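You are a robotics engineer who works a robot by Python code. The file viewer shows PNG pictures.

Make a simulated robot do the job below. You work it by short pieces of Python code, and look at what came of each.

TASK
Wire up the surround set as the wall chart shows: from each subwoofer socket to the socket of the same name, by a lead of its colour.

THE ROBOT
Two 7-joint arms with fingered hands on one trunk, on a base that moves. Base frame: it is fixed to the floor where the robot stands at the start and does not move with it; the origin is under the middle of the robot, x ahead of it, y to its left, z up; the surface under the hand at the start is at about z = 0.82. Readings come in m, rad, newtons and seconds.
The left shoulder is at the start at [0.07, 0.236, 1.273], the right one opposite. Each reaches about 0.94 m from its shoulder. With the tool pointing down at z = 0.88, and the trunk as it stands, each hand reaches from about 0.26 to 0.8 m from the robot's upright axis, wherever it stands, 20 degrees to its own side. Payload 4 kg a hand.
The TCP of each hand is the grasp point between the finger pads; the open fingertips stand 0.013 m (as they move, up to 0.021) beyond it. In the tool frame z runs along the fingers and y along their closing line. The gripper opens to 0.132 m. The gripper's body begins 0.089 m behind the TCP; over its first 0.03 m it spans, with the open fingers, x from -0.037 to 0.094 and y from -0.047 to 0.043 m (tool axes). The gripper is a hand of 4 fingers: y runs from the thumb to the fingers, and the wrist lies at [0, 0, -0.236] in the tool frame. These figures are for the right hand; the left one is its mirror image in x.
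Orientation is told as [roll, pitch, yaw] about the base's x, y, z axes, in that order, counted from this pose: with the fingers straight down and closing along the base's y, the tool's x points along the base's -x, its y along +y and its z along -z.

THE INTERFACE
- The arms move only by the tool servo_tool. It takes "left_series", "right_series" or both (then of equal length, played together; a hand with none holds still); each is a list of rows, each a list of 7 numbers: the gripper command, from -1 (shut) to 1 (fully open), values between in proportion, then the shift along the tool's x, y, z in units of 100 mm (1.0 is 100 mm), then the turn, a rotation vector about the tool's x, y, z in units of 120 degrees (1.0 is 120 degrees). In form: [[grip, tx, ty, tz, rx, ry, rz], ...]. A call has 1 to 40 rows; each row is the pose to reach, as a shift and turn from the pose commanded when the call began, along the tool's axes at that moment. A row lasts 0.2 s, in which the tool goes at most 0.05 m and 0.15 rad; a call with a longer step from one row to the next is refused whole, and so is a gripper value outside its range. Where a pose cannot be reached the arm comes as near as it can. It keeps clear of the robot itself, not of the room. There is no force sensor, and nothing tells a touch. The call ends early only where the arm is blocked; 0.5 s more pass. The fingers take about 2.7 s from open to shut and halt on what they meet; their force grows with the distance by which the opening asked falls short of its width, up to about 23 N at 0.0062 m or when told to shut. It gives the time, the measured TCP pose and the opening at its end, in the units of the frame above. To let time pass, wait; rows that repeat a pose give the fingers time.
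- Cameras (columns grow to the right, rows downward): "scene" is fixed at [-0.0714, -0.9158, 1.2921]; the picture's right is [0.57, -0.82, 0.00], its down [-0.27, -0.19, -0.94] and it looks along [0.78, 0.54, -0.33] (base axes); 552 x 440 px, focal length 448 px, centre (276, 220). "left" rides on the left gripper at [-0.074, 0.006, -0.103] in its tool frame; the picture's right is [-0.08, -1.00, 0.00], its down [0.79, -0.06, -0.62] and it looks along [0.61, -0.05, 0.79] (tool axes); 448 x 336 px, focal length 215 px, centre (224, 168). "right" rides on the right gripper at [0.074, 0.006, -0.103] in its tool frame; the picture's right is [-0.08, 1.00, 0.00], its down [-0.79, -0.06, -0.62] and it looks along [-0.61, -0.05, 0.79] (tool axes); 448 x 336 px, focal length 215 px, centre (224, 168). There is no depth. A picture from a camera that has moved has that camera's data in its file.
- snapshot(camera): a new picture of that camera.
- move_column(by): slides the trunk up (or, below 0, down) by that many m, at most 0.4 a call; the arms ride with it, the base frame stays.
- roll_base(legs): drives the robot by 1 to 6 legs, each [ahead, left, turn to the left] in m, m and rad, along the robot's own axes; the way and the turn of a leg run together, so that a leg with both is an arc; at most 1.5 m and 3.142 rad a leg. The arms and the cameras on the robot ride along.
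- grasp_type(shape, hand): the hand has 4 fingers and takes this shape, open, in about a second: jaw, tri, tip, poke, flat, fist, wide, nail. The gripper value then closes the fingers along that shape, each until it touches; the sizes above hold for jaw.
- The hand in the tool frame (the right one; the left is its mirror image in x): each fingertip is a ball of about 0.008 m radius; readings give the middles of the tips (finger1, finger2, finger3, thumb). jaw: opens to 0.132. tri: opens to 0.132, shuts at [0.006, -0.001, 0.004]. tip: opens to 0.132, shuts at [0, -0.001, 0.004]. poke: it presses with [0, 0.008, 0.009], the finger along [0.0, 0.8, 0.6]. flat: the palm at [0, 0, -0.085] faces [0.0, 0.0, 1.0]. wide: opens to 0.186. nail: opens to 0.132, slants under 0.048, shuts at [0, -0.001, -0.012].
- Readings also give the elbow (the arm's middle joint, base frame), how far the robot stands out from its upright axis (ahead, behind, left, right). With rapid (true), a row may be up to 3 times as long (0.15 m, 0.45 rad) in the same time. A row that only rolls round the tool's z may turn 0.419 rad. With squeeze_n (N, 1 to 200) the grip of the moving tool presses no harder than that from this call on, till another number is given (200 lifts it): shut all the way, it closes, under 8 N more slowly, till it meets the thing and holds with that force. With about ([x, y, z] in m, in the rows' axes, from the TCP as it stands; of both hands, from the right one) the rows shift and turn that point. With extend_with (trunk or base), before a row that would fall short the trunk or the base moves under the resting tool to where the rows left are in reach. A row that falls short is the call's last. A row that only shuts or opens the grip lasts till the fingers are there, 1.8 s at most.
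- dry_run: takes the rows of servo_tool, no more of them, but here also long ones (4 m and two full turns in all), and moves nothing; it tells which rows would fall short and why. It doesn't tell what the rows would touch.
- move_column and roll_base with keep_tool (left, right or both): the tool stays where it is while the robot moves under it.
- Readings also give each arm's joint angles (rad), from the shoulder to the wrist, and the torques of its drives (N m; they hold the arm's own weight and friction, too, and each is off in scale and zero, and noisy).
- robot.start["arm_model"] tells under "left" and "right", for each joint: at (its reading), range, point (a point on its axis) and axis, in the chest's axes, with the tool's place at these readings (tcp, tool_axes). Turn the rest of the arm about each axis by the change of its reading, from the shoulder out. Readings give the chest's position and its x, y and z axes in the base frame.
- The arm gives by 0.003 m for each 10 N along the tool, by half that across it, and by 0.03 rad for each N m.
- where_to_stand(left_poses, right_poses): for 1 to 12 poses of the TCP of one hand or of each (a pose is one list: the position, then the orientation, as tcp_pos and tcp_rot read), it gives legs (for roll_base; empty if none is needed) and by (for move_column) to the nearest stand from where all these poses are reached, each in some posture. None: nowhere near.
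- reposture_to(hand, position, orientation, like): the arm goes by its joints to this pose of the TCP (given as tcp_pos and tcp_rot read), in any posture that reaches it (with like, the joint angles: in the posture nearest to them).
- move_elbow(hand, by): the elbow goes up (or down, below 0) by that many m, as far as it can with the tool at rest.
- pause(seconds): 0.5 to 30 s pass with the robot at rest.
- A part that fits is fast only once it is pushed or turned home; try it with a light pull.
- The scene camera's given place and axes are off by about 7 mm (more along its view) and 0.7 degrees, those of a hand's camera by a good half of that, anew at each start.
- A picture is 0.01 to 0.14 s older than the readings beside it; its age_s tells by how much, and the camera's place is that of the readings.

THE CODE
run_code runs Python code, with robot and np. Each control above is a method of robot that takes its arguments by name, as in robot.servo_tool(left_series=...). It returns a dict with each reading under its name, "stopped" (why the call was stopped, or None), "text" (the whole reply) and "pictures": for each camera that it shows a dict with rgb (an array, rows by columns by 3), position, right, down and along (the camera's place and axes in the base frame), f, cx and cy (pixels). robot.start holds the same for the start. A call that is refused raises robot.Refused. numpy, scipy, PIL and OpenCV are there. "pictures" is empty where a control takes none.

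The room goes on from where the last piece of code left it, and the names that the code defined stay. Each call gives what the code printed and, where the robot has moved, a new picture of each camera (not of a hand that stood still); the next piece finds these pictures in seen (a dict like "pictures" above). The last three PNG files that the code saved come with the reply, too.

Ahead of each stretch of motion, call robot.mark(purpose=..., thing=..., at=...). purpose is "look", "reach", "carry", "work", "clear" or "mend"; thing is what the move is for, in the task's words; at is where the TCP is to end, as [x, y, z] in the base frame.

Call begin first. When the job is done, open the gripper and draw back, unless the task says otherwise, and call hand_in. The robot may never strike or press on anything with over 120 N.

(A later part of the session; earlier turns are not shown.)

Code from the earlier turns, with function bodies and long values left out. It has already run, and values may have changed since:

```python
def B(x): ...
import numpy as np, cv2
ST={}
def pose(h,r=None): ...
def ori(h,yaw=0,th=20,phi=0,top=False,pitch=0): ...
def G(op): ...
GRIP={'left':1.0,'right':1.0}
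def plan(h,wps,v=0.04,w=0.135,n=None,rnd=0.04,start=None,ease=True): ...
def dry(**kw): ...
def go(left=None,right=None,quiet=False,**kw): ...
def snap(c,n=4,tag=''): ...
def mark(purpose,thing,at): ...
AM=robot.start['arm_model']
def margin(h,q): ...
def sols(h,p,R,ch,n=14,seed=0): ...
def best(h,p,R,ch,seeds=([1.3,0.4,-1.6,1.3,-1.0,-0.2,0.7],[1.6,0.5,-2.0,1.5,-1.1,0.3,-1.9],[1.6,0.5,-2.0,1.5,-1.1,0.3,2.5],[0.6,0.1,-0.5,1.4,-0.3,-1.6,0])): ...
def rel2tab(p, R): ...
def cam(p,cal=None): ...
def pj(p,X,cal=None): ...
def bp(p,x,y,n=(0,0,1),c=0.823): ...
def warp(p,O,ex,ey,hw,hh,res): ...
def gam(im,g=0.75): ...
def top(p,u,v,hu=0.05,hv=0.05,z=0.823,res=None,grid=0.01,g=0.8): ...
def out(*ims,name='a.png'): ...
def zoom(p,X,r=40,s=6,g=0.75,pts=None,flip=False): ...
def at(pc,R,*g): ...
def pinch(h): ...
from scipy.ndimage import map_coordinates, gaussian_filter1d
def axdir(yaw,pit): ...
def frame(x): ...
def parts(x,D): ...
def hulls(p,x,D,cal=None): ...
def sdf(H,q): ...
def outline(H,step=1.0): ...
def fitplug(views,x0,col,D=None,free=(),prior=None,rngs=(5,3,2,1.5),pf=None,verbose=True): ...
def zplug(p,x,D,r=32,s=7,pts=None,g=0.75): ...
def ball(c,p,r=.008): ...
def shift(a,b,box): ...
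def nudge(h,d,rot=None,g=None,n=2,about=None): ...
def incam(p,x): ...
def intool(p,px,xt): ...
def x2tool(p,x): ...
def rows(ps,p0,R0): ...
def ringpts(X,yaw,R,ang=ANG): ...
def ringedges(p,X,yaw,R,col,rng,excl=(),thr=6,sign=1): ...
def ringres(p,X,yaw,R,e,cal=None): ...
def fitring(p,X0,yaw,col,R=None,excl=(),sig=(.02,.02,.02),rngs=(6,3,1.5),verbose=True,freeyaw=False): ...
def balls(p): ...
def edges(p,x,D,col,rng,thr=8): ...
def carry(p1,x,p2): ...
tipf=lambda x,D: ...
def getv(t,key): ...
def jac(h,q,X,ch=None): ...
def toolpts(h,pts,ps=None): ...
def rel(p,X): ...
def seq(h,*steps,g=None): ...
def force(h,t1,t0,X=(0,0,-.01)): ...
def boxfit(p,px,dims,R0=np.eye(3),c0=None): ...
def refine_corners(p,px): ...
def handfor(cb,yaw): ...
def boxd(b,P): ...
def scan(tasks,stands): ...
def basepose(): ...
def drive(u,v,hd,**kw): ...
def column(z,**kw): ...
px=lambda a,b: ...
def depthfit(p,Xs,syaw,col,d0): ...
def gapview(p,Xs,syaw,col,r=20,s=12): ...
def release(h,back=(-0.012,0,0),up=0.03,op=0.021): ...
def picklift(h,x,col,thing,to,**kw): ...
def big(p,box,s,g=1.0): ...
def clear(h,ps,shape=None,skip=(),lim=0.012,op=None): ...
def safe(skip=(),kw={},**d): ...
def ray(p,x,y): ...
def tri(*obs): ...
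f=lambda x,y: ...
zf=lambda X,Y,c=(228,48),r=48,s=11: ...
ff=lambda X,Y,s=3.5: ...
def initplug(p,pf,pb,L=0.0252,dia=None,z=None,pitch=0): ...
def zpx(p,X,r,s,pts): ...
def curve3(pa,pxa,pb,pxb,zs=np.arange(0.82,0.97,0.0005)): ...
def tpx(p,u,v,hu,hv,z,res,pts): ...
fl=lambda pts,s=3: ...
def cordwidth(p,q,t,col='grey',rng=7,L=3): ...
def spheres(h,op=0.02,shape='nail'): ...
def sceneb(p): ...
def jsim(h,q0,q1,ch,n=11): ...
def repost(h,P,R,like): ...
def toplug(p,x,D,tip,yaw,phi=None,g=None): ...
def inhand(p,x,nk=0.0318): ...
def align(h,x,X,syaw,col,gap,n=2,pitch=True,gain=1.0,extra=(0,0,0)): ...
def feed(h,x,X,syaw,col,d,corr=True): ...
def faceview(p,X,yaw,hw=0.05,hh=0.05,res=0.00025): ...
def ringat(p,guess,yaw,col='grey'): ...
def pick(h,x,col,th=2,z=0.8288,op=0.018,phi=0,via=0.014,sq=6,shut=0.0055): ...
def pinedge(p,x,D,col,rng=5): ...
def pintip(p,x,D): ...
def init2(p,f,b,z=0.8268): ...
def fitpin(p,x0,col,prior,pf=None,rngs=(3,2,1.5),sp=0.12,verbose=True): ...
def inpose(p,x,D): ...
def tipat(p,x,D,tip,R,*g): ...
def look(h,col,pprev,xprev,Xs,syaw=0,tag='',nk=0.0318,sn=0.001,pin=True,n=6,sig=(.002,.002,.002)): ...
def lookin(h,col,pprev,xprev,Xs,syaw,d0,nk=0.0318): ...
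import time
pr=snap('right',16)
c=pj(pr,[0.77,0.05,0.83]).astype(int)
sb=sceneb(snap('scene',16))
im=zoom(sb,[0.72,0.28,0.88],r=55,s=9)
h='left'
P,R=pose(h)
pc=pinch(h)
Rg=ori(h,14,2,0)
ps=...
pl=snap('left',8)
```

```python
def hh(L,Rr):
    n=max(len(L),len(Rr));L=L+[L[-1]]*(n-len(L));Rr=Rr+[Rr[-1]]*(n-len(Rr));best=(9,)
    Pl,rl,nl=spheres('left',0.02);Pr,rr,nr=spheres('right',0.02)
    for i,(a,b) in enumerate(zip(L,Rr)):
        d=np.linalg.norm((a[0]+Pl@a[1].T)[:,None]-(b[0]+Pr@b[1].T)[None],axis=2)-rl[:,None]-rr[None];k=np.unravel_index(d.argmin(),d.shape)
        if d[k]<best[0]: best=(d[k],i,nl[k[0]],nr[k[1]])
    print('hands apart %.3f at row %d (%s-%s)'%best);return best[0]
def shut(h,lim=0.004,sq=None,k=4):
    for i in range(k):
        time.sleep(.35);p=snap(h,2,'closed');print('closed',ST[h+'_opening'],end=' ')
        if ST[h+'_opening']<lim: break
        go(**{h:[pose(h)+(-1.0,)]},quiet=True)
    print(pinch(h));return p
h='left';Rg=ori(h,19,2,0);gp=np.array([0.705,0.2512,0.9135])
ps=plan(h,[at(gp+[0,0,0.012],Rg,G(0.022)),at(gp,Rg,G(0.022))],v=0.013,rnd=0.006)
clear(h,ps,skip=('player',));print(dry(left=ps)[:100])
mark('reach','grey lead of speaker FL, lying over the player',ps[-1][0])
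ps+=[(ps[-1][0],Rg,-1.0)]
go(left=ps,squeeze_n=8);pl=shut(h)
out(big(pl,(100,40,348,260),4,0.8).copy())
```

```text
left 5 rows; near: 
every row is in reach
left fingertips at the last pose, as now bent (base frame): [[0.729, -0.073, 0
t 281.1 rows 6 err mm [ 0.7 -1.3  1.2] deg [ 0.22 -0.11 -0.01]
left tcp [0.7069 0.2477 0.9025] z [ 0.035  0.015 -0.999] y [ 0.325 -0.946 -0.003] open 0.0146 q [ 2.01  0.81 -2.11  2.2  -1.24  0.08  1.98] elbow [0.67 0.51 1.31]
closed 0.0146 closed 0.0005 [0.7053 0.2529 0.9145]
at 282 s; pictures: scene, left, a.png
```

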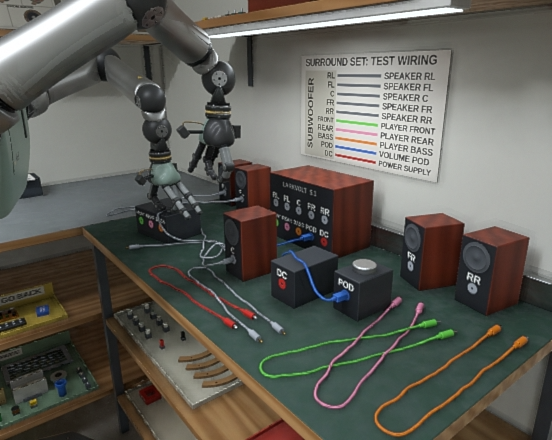

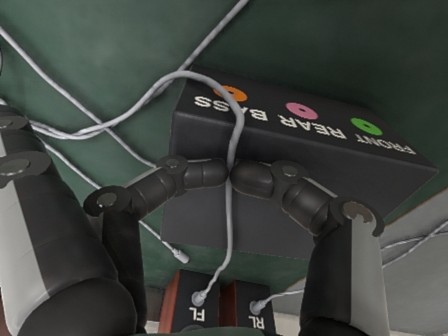

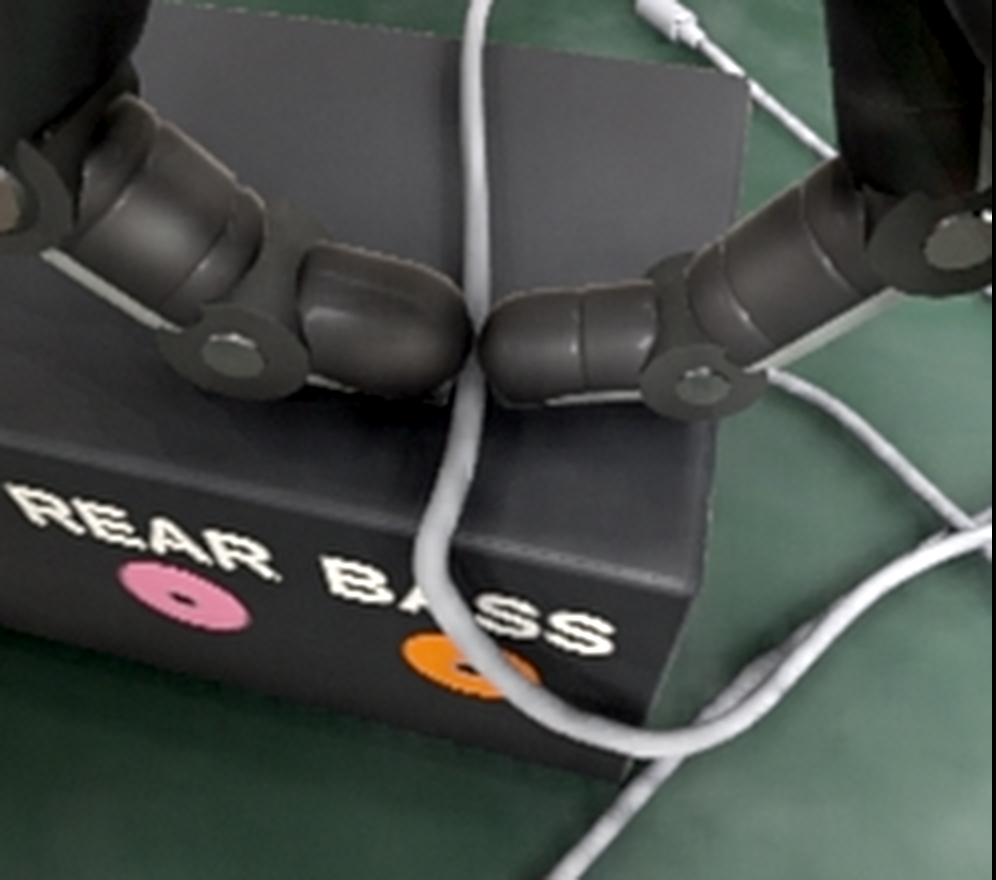

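```python
L=plan('left',[at((0.718,0.247,0.95),ori('left',20,2,0)),at((0.775,0.24,1.005),ori('left',26,2,0)),at((0.835,0.24,1.035),ori('left',32,2,0))],v=0.022,rnd=0.03)
Rr=plan('right',[at((0.70,0.04,0.99),ori('right',25,2,0),G(0.02)),at((0.715,0.075,0.92),ori('right',45,2,0),G(0.02)),at((0.738,0.10,0.872),ori('right',50,2,0),G(0.02))],v=0.025,rnd=0.04)
Rr=[pose('right')+(GRIP['right'],)]*3+Rr
hh(L,Rr);clear('left',L);clear('right',Rr);print(dry(left=L,right=Rr)[:300])
```

```text
hands apart 0.037 at row 4 (spare-spare)
left 10 rows; near: 
right 14 rows; near: 
every row is in reach
left fingertips at the last pose, as now bent (base frame): [[0.874, -0.125, 1.032], [0.871, -0.025, 1.032], [0.918, -0.113, 1.034], [0.866, -0.009, 1.033]]
right fingertips at the last pose, as now bent (base frame): [[0.657, -0.046, 0.871], [0.723, -0.106, 0.87], [0.696, -0.0
at 282 s; pictures: scene
```

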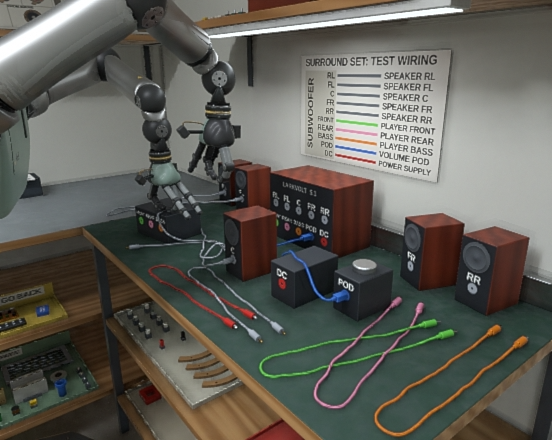

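```python
Rr=plan('right',[at((0.695,0.01,1.015),ori('right',18,2,0),G(0.02)),at((0.705,0.06,0.93),ori('right',42,2,0),G(0.02)),at((0.735,0.095,0.875),ori('right',50,2,0),G(0.02))],v=0.022,w=0.11,rnd=0.04)
if hh(L,Rr)>0.04:
    mark('carry','grey lead of speaker FL, lifted off the player and off the loose grey lead',L[-1][0])
    safe(left=L,right=Rr)
    time.sleep(.6);pl=snap('left',6);pr=snap('right',8)
    out(big(pl,(0,0,448,336),2.4,0.8).copy());out(big(pr,(0,0,448,336),2.8,0.8).copy(),name='b.png')
    out(zoom(sceneb(snap('scene',8)),[0.76,0.15,0.88],r=80,s=6),name='c.png')
```

```text
hands apart 0.048 at row 2 (spare-spare)
left 10 rows; near: 
right 14 rows; near: 
t 285.7 rows 14 err mm [-0.5 -1.3 -2. ] deg [0.09 0.18 0.17]
left tcp [0.8362 0.2368 1.0208] z [ 0.026  0.02  -0.999] y [ 0.532 -0.847 -0.003] open 0.0 q [ 2.23  0.62 -2.2   1.7  -1.31  0.46  1.84] elbow [0.65 0.46 1.38]
t 285.7 rows 14 err mm [-1.7 -3.2 -1.6] deg [ 0.21 -0.03  0.06]
right tcp [0.7317 0.0937 0.8612] z [ 0.023  0.03  -0.999] y [-0.767  0.642  0.002] open 0.0189 q [ 1.93 -0.16 -2.19  1.49 -0.88  0.39  0.49] elbow [ 0.55 -0.11  1.32]
at 286 s; pictures: scene, right, left, a.png, b.png, c.png
```

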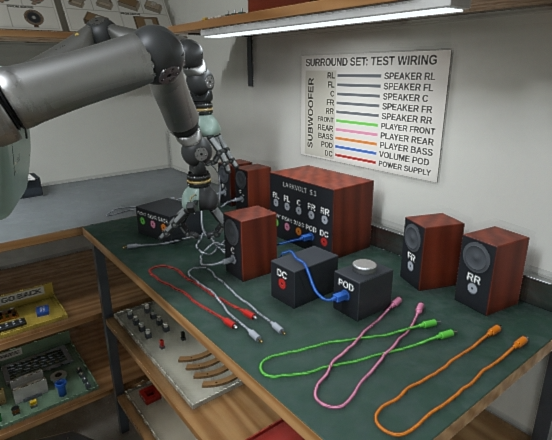

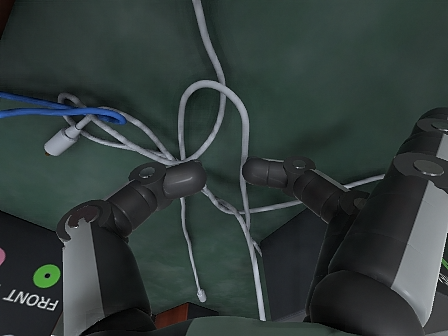

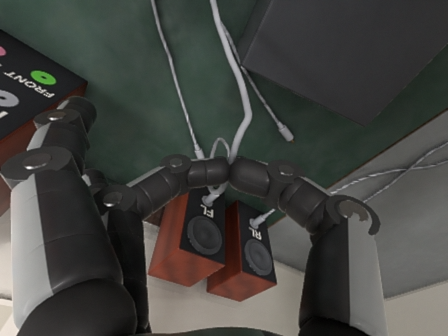

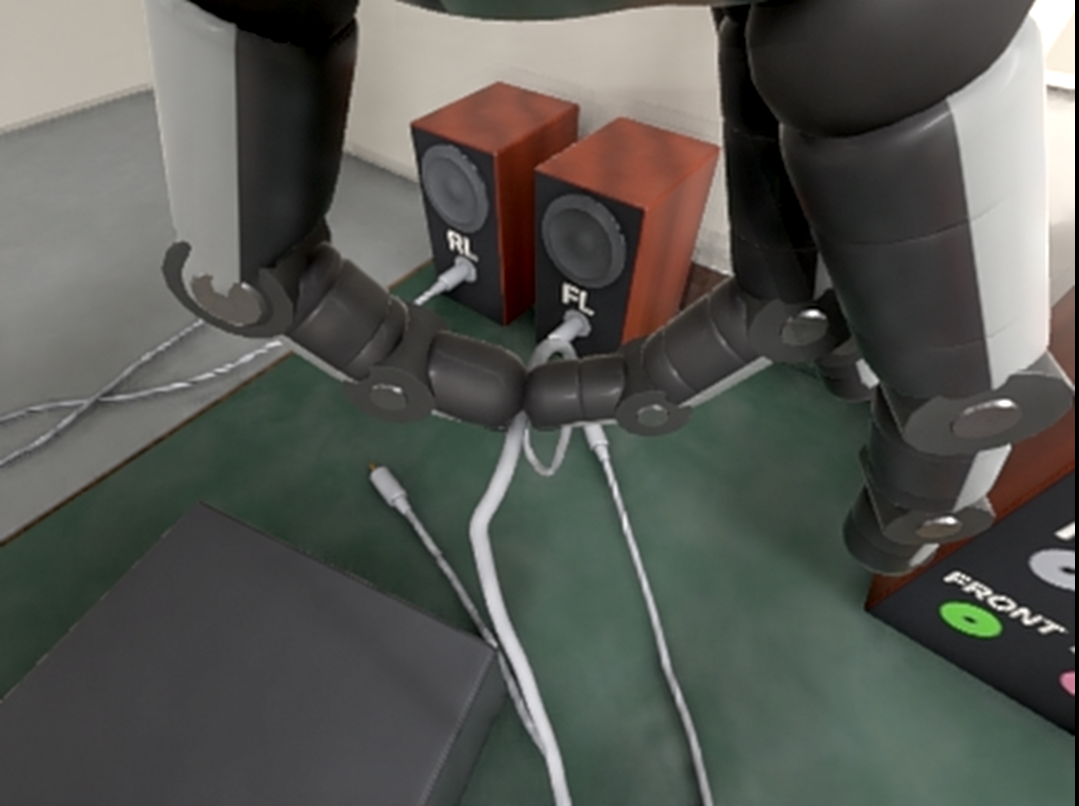

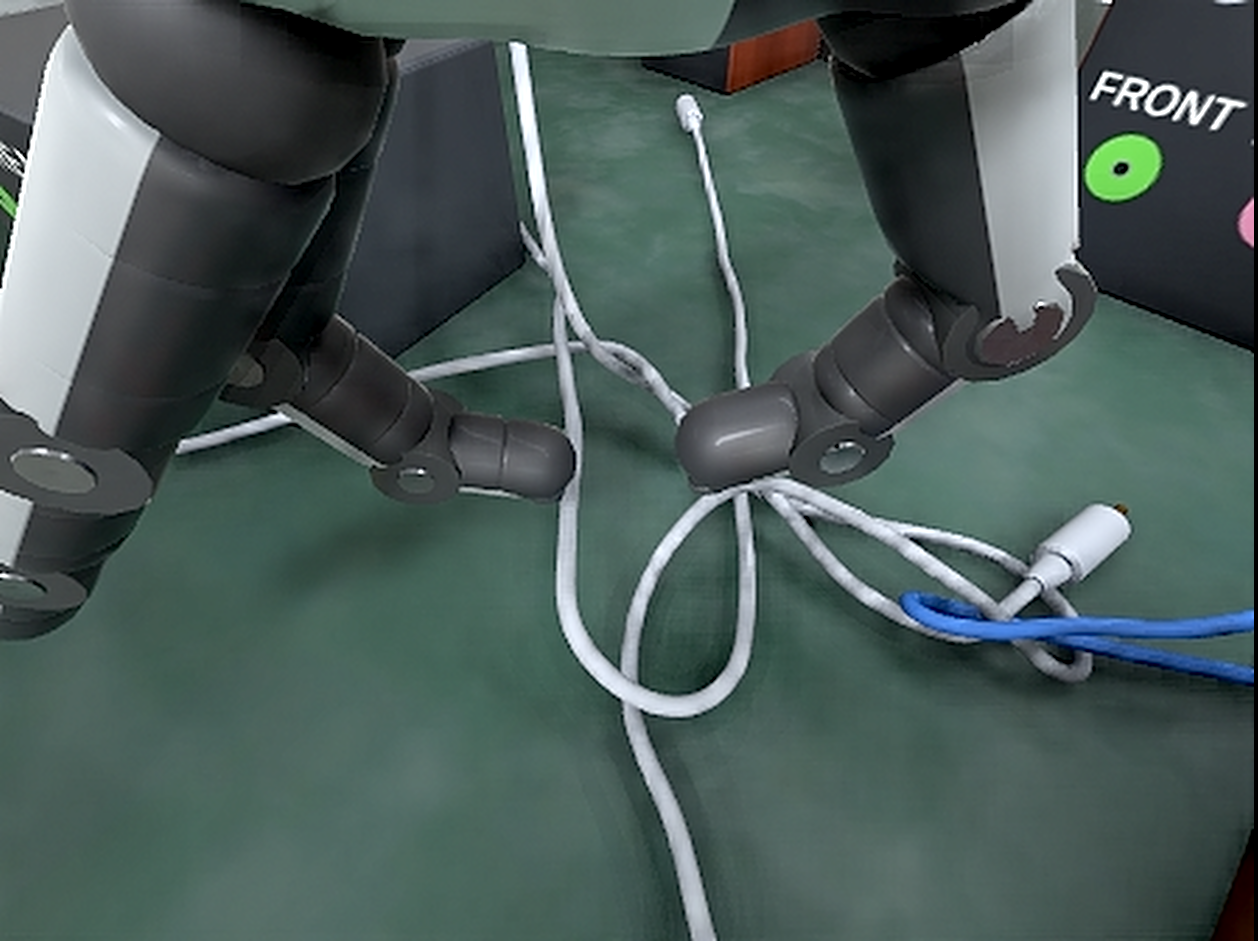

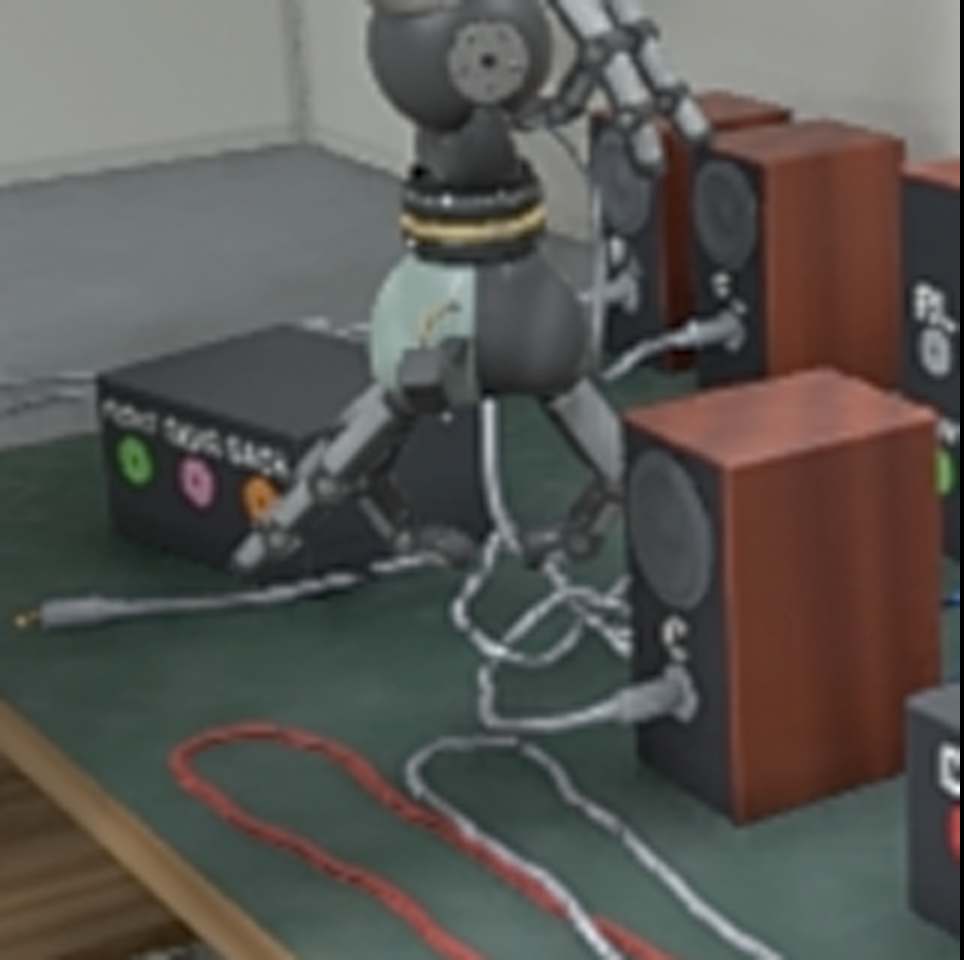

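```python
pr=snap('right',24);sb=sceneb(snap('scene',16))
out(big(pr,(30,70,190,180),7.5,0.8).copy())
out(top(pr,0.76,0.09,0.08,0.10,z=0.825,res=0.0002,grid=0.01),name='b.png')
Xs_=[bp(pr,245.5,130,c=z) for z in (0.823,0.833,0.843)]
print(Xs_)
out(zoom(sb,[0.75,0.10,0.84],r=30,s=14,pts=Xs_),name='c.png')
```

```text
[array([0.7234, 0.107 , 0.823 ]), array([0.7202, 0.1019, 0.833 ]), array([0.7169, 0.0968, 0.843 ])]
at 286 s; pictures: a.png, b.png, c.png
```

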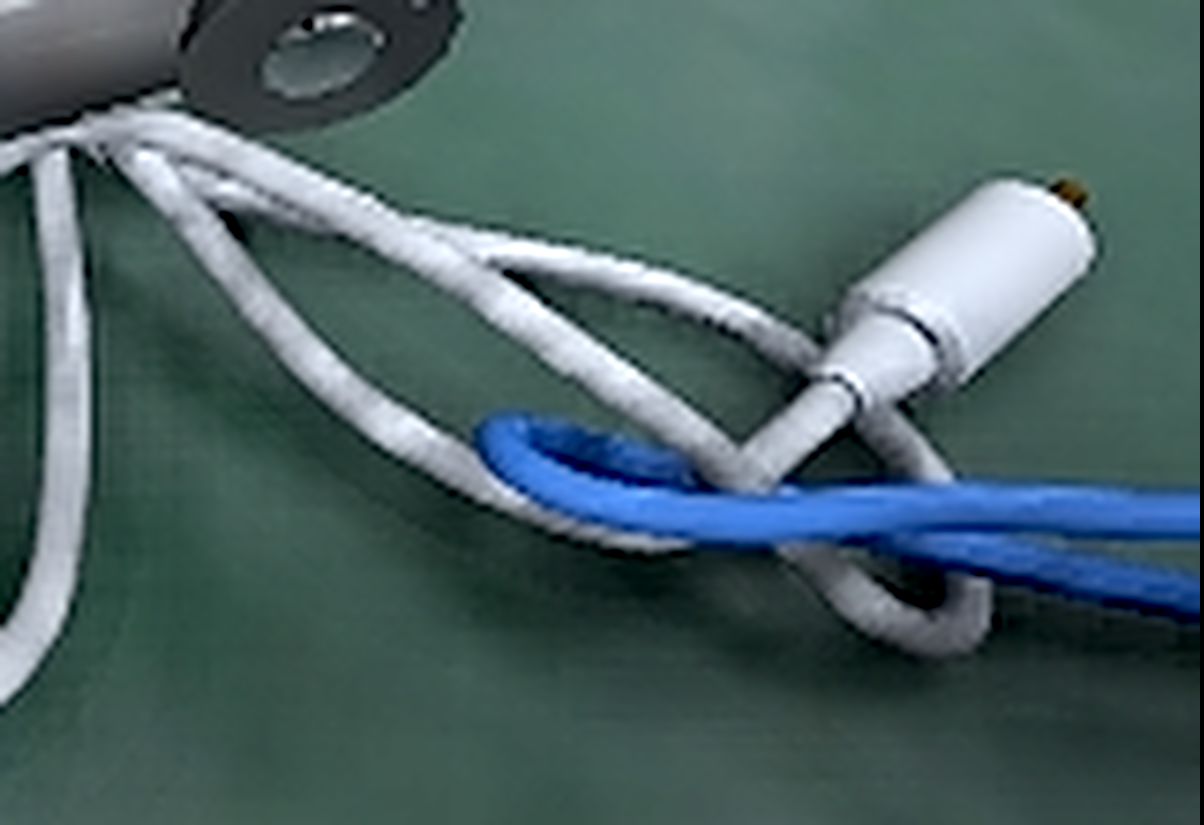

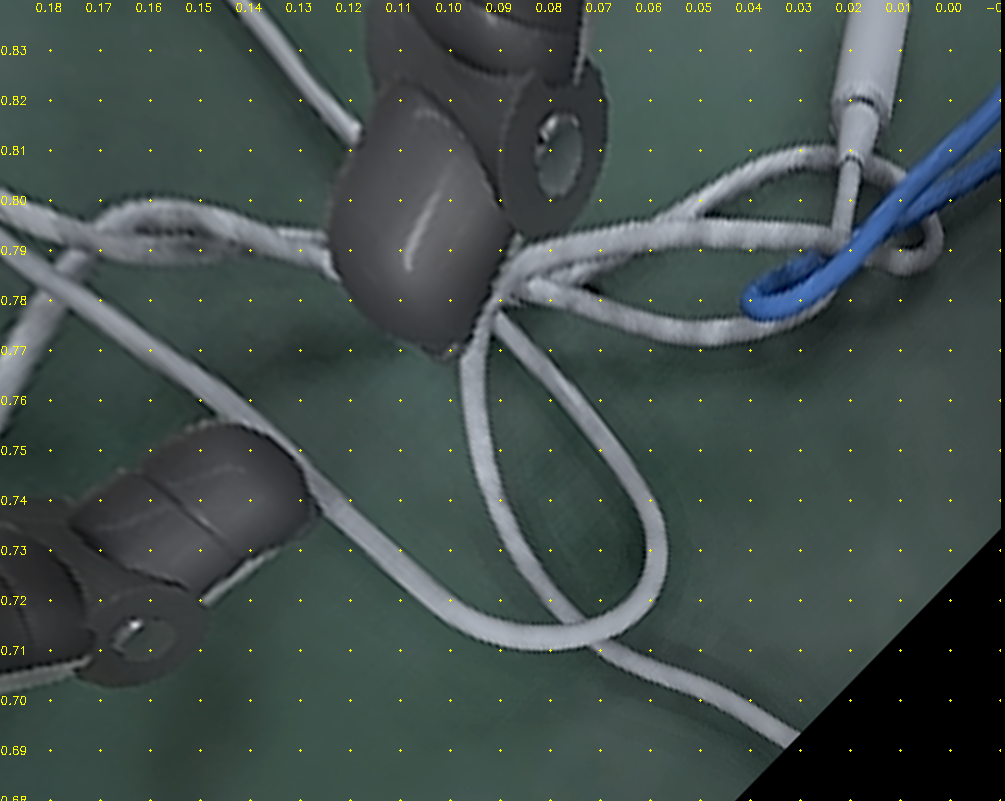

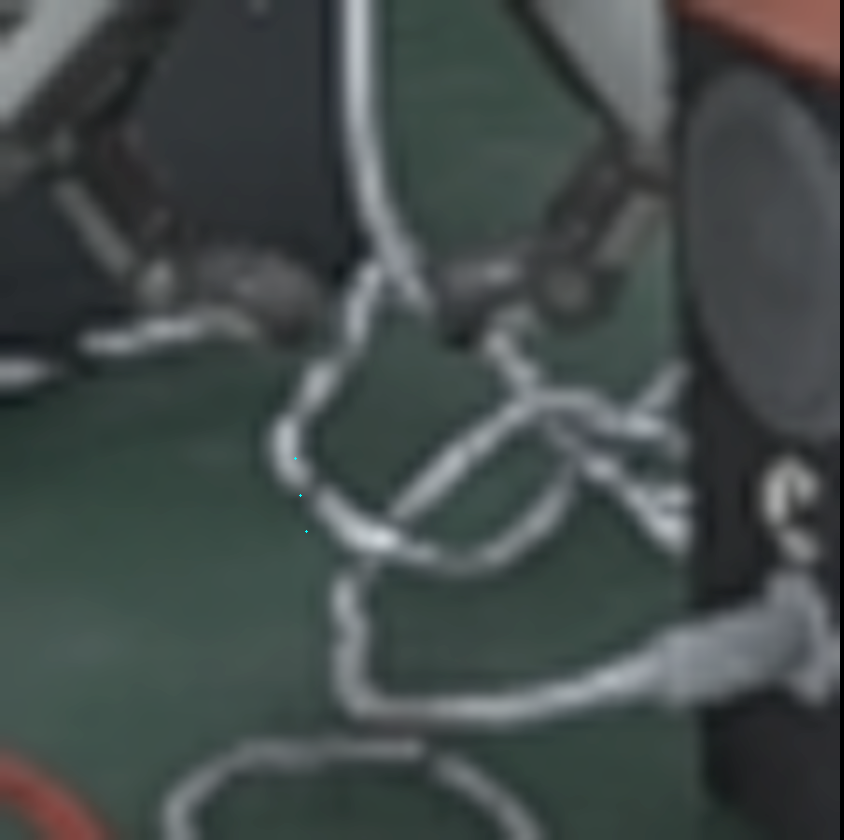

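```python
def cordw(p,q,t,half=9,col=(.33,.33,.33)):
    "centre and width (px) of a cord near pixel q, running along t"
    t=np.array(t,float);t/=np.linalg.norm(t);n=np.array([-t[1],t[0]]);ts=np.arange(-half,half+.01,.1);I=p['rgb'].astype(float)@np.array(col)
    pr_=np.mean([map_coordinates(I,[(q[1]+n[1]*ts+t[1]*k),(q[0]+n[0]*ts+t[0]*k)],order=3) for k in(-2,-1,0,1,2)],0)
    g=gaussian_filter1d(pr_,4,order=1);a,b=ts[g.argmax()],ts[g.argmin()];return np.array(q)+n*(a+b)/2,b-a
def corddist(p,q,t,dia):
    c,w=cordw(p,q,t);t=np.array(t,float)/np.linalg.norm(t);n=np.array([-t[1],t[0]])
    o,d1=ray(p,*(c-n*w/2));_,d2=ray(p,*(c+n*w/2));_,d3=ray(p,*(c+t));_,d=ray(p,*c)
    m=np.cross(d,d3);m/=np.linalg.norm(m);ang=abs((d2-d1)@m);return c,w,o+d*dia/ang,ang
for q,t in [((197,10),(.25,1)),((205,38),(.35,1)),((218,65),(.3,1)),((182,130),(0,1)),((182,115),(0,1)),((245,120),(.1,1)),((245.5,130),(0,1)),((245,140),(0,1)),((244,150),(0,1)),((245,195),(.1,1)),((247,215),(.15,1)),((221,115),(-.1,1))]:
    c,w,X,ang=corddist(pr,q,t,0.004);print(c.round(1),round(w,2),X.round(4),'dia if on table %.2f'%(1e3*ang*np.linalg.norm(bp(pr,*c,c=0.8224)-cam(pr)[0])))
c0=pj(sb,[0.75,0.10,0.84]);x0,y0=int(c0[0]-30),int(c0[1]-30)
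S=np.array([(372,272),(355,320),(322,378),(290,425),(288,460),(325,505),(375,540),(460,565),(520,545),(565,490)])/14+[x0-.5,y0-.5]
curve3(pr,[(245,120),(245.5,130),(245,140),(244,150),(245,195),(247,215)],sb,S);
```

```text
[198.3   9.7] 7.9 [0.6938 0.0351 0.8267] dia if on table 4.13
[205.4  37.9] 7.2 [0.701  0.0463 0.823 ] dia if on table 4.02
[216.7  65.4] 6.7 [0.7067 0.0607 0.8236] dia if on table 4.04
[180.4 130. ] 5.6 [0.7568 0.073  0.8244] dia if on table 4.06
[180.6 115. ] 5.8 [0.7483 0.0661 0.8224] dia if on table 4.00
[244.9 120. ] 6.8 [0.7116 0.0896 0.8465] dia if on table 4.83
[245.2 130. ] 6.7 [0.7152 0.0937 0.8489] dia if on table 4.94
[244.9 140. ] 6.6 [0.7191 0.0977 0.8512] dia if on table 5.04
[244.5 150. ] 6.0 [0.7269 0.1073 0.8444] dia if on table 4.75
[244.3 195.1] 4.9 [0.7576 0.143  0.8422] dia if on table 4.66
[247.1 215. ] 4.4 [0.7744 0.1666 0.8404] dia if on table 4.59
[220.4 114.9] 5.7 [0.7282 0.0855 0.8227] dia if on table 4.01
[0.7115 0.0894 0.847 ] 0.02
[0.7181 0.0986 0.8395] 0.03
[0.727  0.1097 0.8295] 0.02
[0.7236 0.1019 0.853 ] 0.05
[0.7516 0.1359 0.8505] 0.05
[0.7665 0.1558 0.8505] 0.02
at 286 s; pictures: none, as the robot has not moved
```

```python
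h='right';Rg=ori(h,50,2,0);gp=np.array([0.7225,0.102,0.850])
ps=plan(h,[at(gp+[0,0,0.012],Rg,G(0.02)),at(gp,Rg,G(0.02))],v=0.012,rnd=0.006)
clear(h,ps);print(dry(right=ps)[:30])
mark('reach','loose grey lead (for speaker FR), at its bend',ps[-1][0])
ps+=[(ps[-1][0],Rg,-1.0)]
go(right=ps,squeeze_n=8);pr=shut(h)
out(big(pr,(100,40,348,260),4,0.8).copy())
```

```text
right 5 rows; near: 
every row is in reach
right fi
t 288.5 rows 6 err mm [ 1.1 -1.1  0.4] deg [-0.35  0.29  0.06]
right tcp [0.722  0.1029 0.8382] z [ 0.017  0.021 -1.   ] y [-0.767  0.642  0.   ] open 0.0002 q [ 1.86 -0.17 -2.15  1.48 -0.94  0.32  0.48] elbow [ 0.56 -0.1   1.29]
closed 0.0002 [0.7237 0.101  0.8504]
at 289 s; pictures: scene, right, a.png
```

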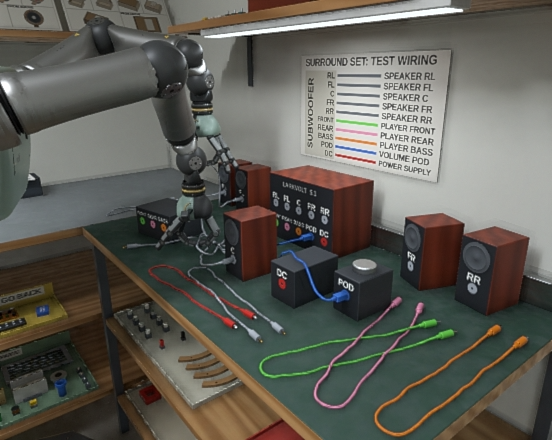

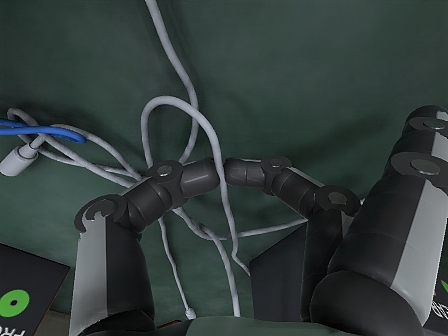

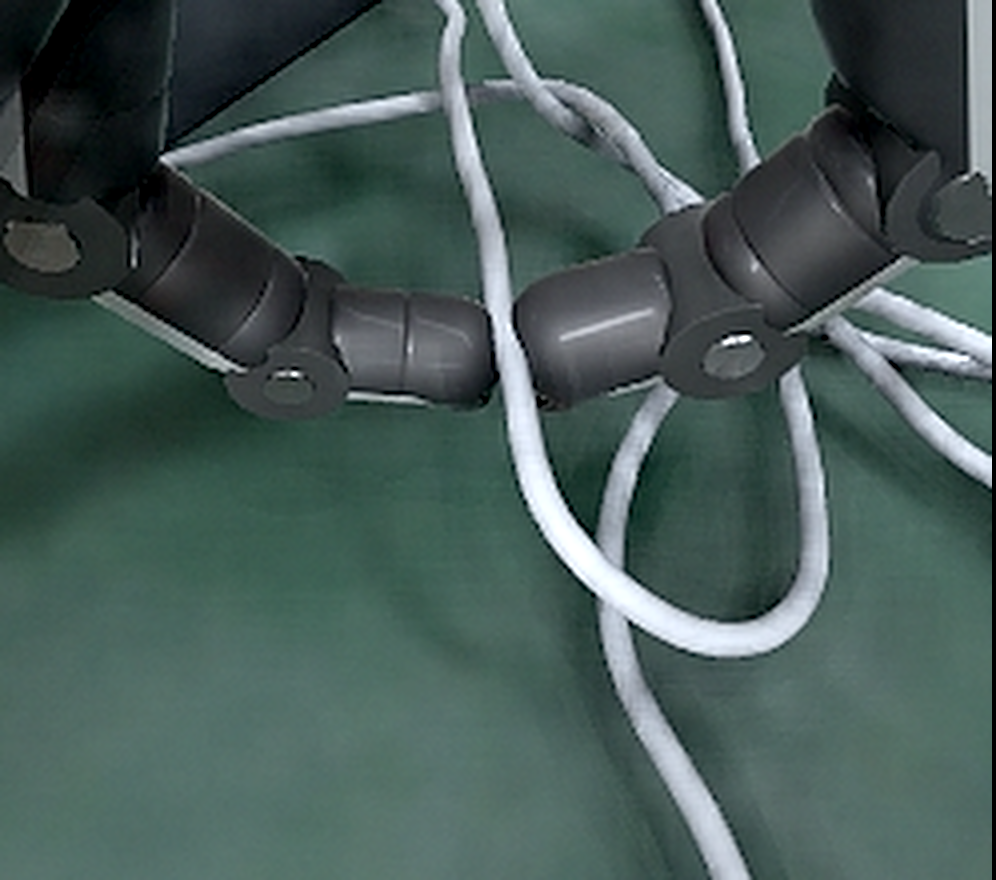

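```python
h='right'
ps=plan(h,[at((0.69,0.066,0.875),ori(h,48,2,0)),at((0.625,-0.025,0.925),ori(h,46,2,0))],v=0.02,rnd=0.03)
mark('work','loose grey lead (for speaker FR), drawn out of the heap',ps[-1][0])
safe(right=ps)
time.sleep(.5);pr=snap('right',8);pl=snap('left',6)
out(big(pr,(0,0,448,336),2.8,0.8).copy());out(zoom(sceneb(snap('scene',8)),[0.74,0.10,0.88],r=80,s=6),name='b.png')
```

```text
right 11 rows; near: bench-spare 9mm@0
t 292.0 rows 11 err mm [-0.9  1.2 -0.9] deg [ 0.09 -0.25 -0.41]
right tcp [ 0.6226 -0.0217  0.9119] z [ 0.029  0.026 -0.999] y [-0.714  0.7   -0.002] open 0.0002 q [ 2.06  0.3  -2.1   2.07 -1.    0.22  0.6 ] elbow [ 0.48 -0.25  1.36]
at 292 s; pictures: scene, right, a.png, b.png
```

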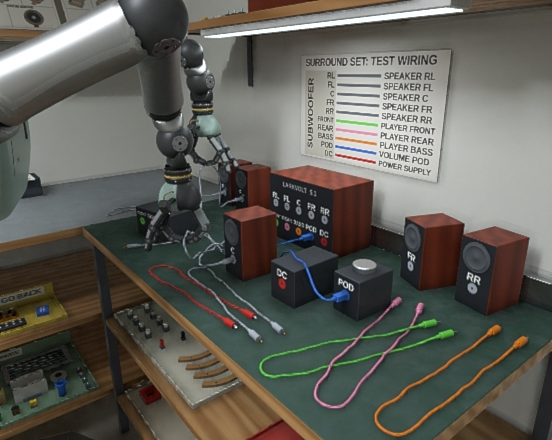

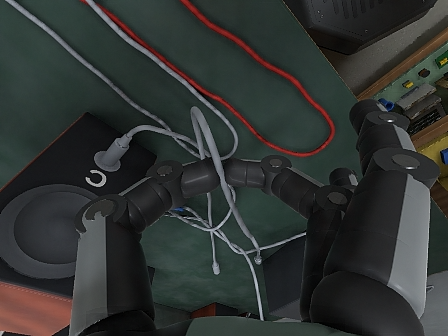

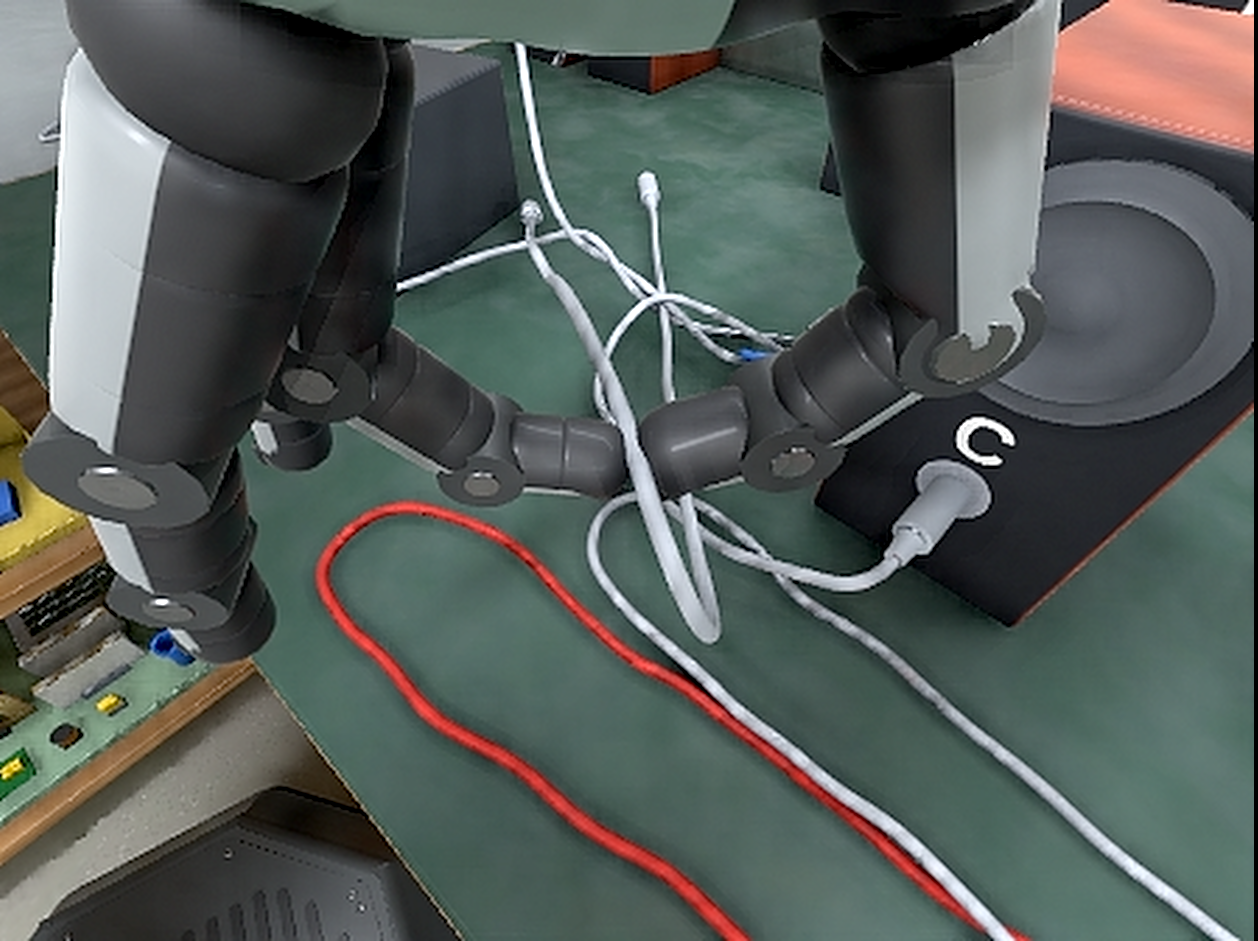

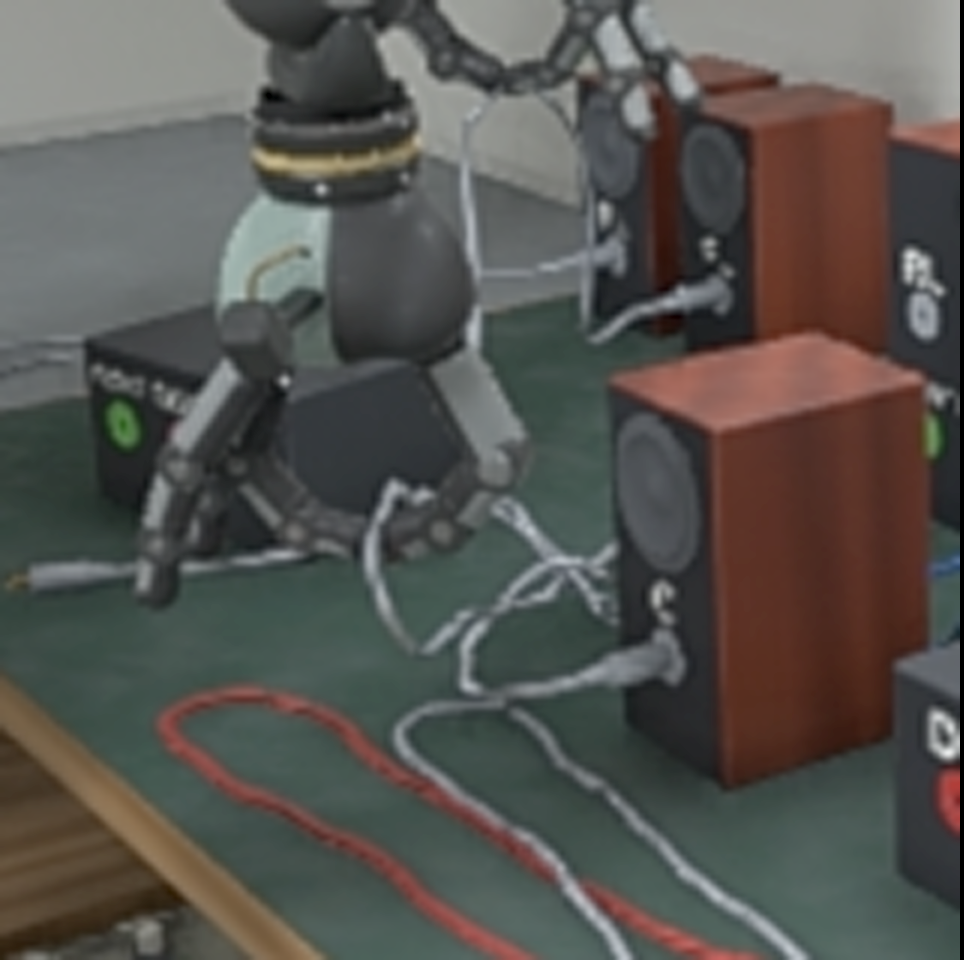

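```python
print('g5a neck',bp(pr,448-1-653/2.8,336-1-205/2.8,c=0.825),'lens',bp(pr,448-1-663/2.8,336-1-305/2.8,c=0.83))
h='right'
ps=plan(h,[at((0.588,-0.078,0.975),ori(h,46,2,0))],v=0.016,rnd=0.03)
mark('work','loose grey lead (for speaker FR), drawn out of the heap',ps[-1][0])
safe(right=ps)
time.sleep(.5);pr=snap('right',12)
out(big(pr,(130,130,330,320),5.5,0.8).copy());out(zoom(sceneb(snap('scene',8)),[0.74,0.10,0.88],r=80,s=6),name='b.png')
```

```text
g5a neck [0.866  0.1661 0.825 ] lens [0.7779 0.0871 0.83  ]
right 7 rows; near: 
t 293.9 rows 7 err mm [ 0.4 -0.2 -0.3] deg [-0.16 -0.09  0.21]
right tcp [ 0.5869 -0.0761  0.9625] z [ 0.026  0.022 -0.999] y [-0.722  0.692 -0.003] open 0.0002 q [ 2.2   0.51 -2.09  2.22 -1.07  0.3   0.53] elbow [ 0.42 -0.3   1.38]
at 294 s; pictures: scene, right, a.png, b.png
```

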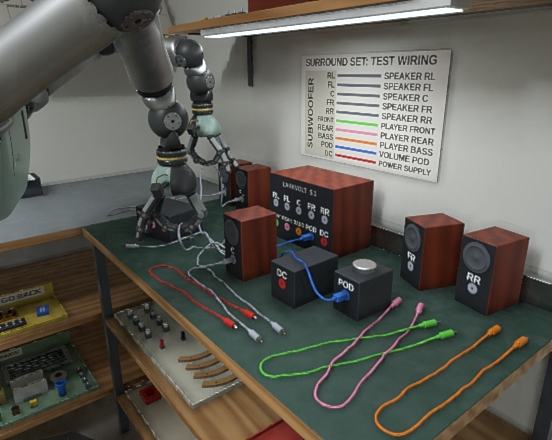

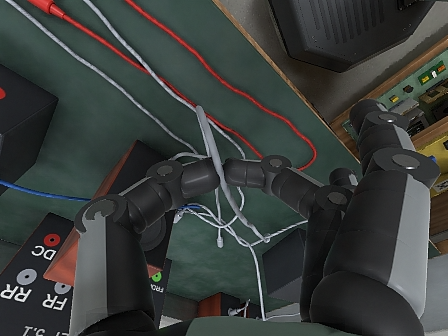

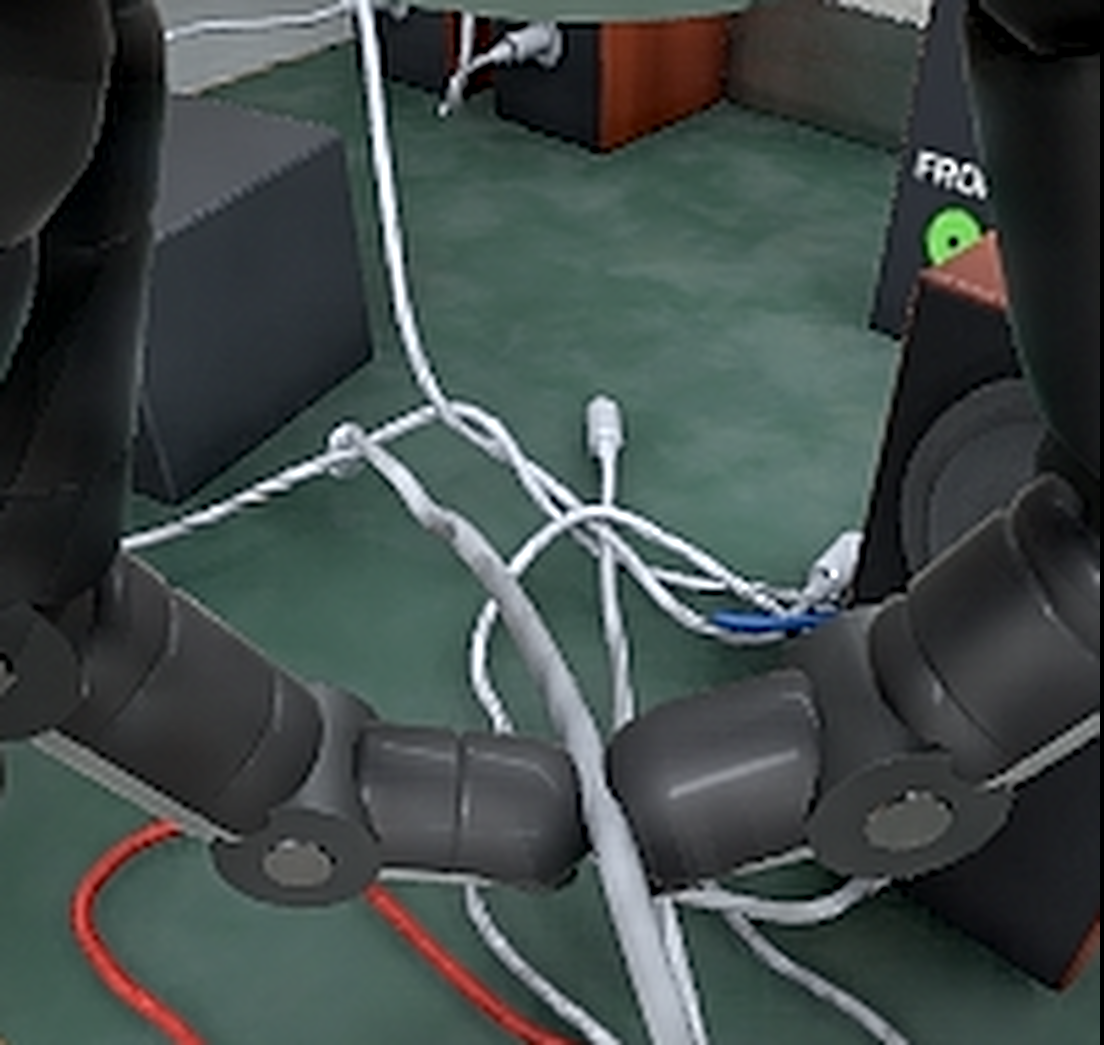

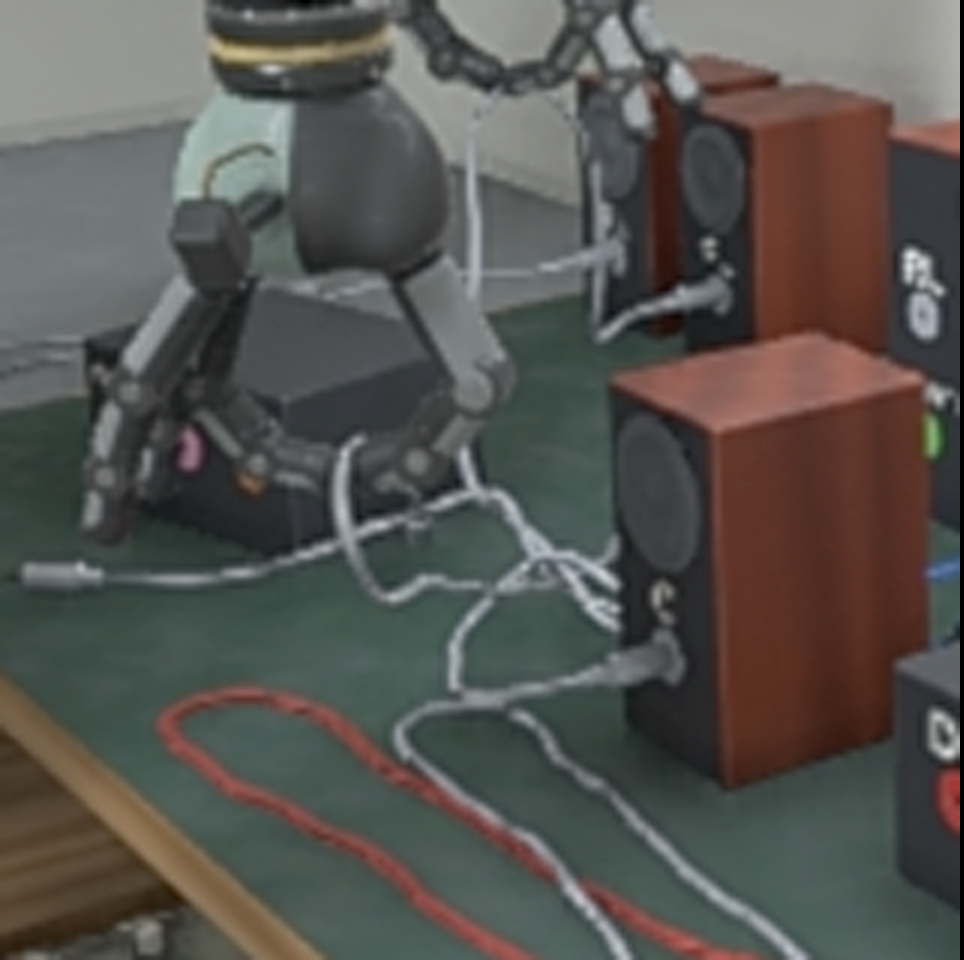

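```python
print(AM['left']['Rg'],AM['right']['Rg'])
h='left'
ps=plan(h,[at((0.882,0.262,0.965),ori(h,30,2,0)),at((0.895,0.29,0.858),ori(h,28,2,0))],v=0.028,rnd=0.04)
mark('carry','grey lead of speaker FL, slack laid behind the player',ps[-1][0])
safe(left=ps)
time.sleep(.5);pr=snap('right',12);pl=snap('left',6)
out(big(pr,(130,130,330,320),5.5,0.8).copy());out(big(pl,(0,0,448,336),2.4,0.8).copy(),name='b.png')
```

```text
[[-1.1519  2.9671]
 [-0.4014  2.5656]
 [-2.5656  2.5656]
 [ 0.0349  2.5133]
 [-1.4661  1.4661]
 [-2.0071  2.0071]
 [-3.002   3.002 ]] [[-1.1519  2.9671]
 [-0.4014  2.5656]
 [-2.5656  2.5656]
 [ 0.0349  2.5133]
 [-1.4661  1.4661]
 [-2.0071  2.0071]
 [-3.002   3.002 ]]
left 9 rows; near: 
t 296.1 rows 9 err mm [-1.3  0.  -0.9] deg [ 0.02 -0.52  0.08]
left tcp [0.8952 0.288  0.8449] z [ 0.04   0.017 -0.999] y [ 0.471 -0.882  0.004] open 0.0 q [ 1.81  0.7  -2.16  1.45 -1.15  0.19  1.55] elbow [0.69 0.47 1.26]
at 296 s; pictures: scene, left, a.png, b.png
```

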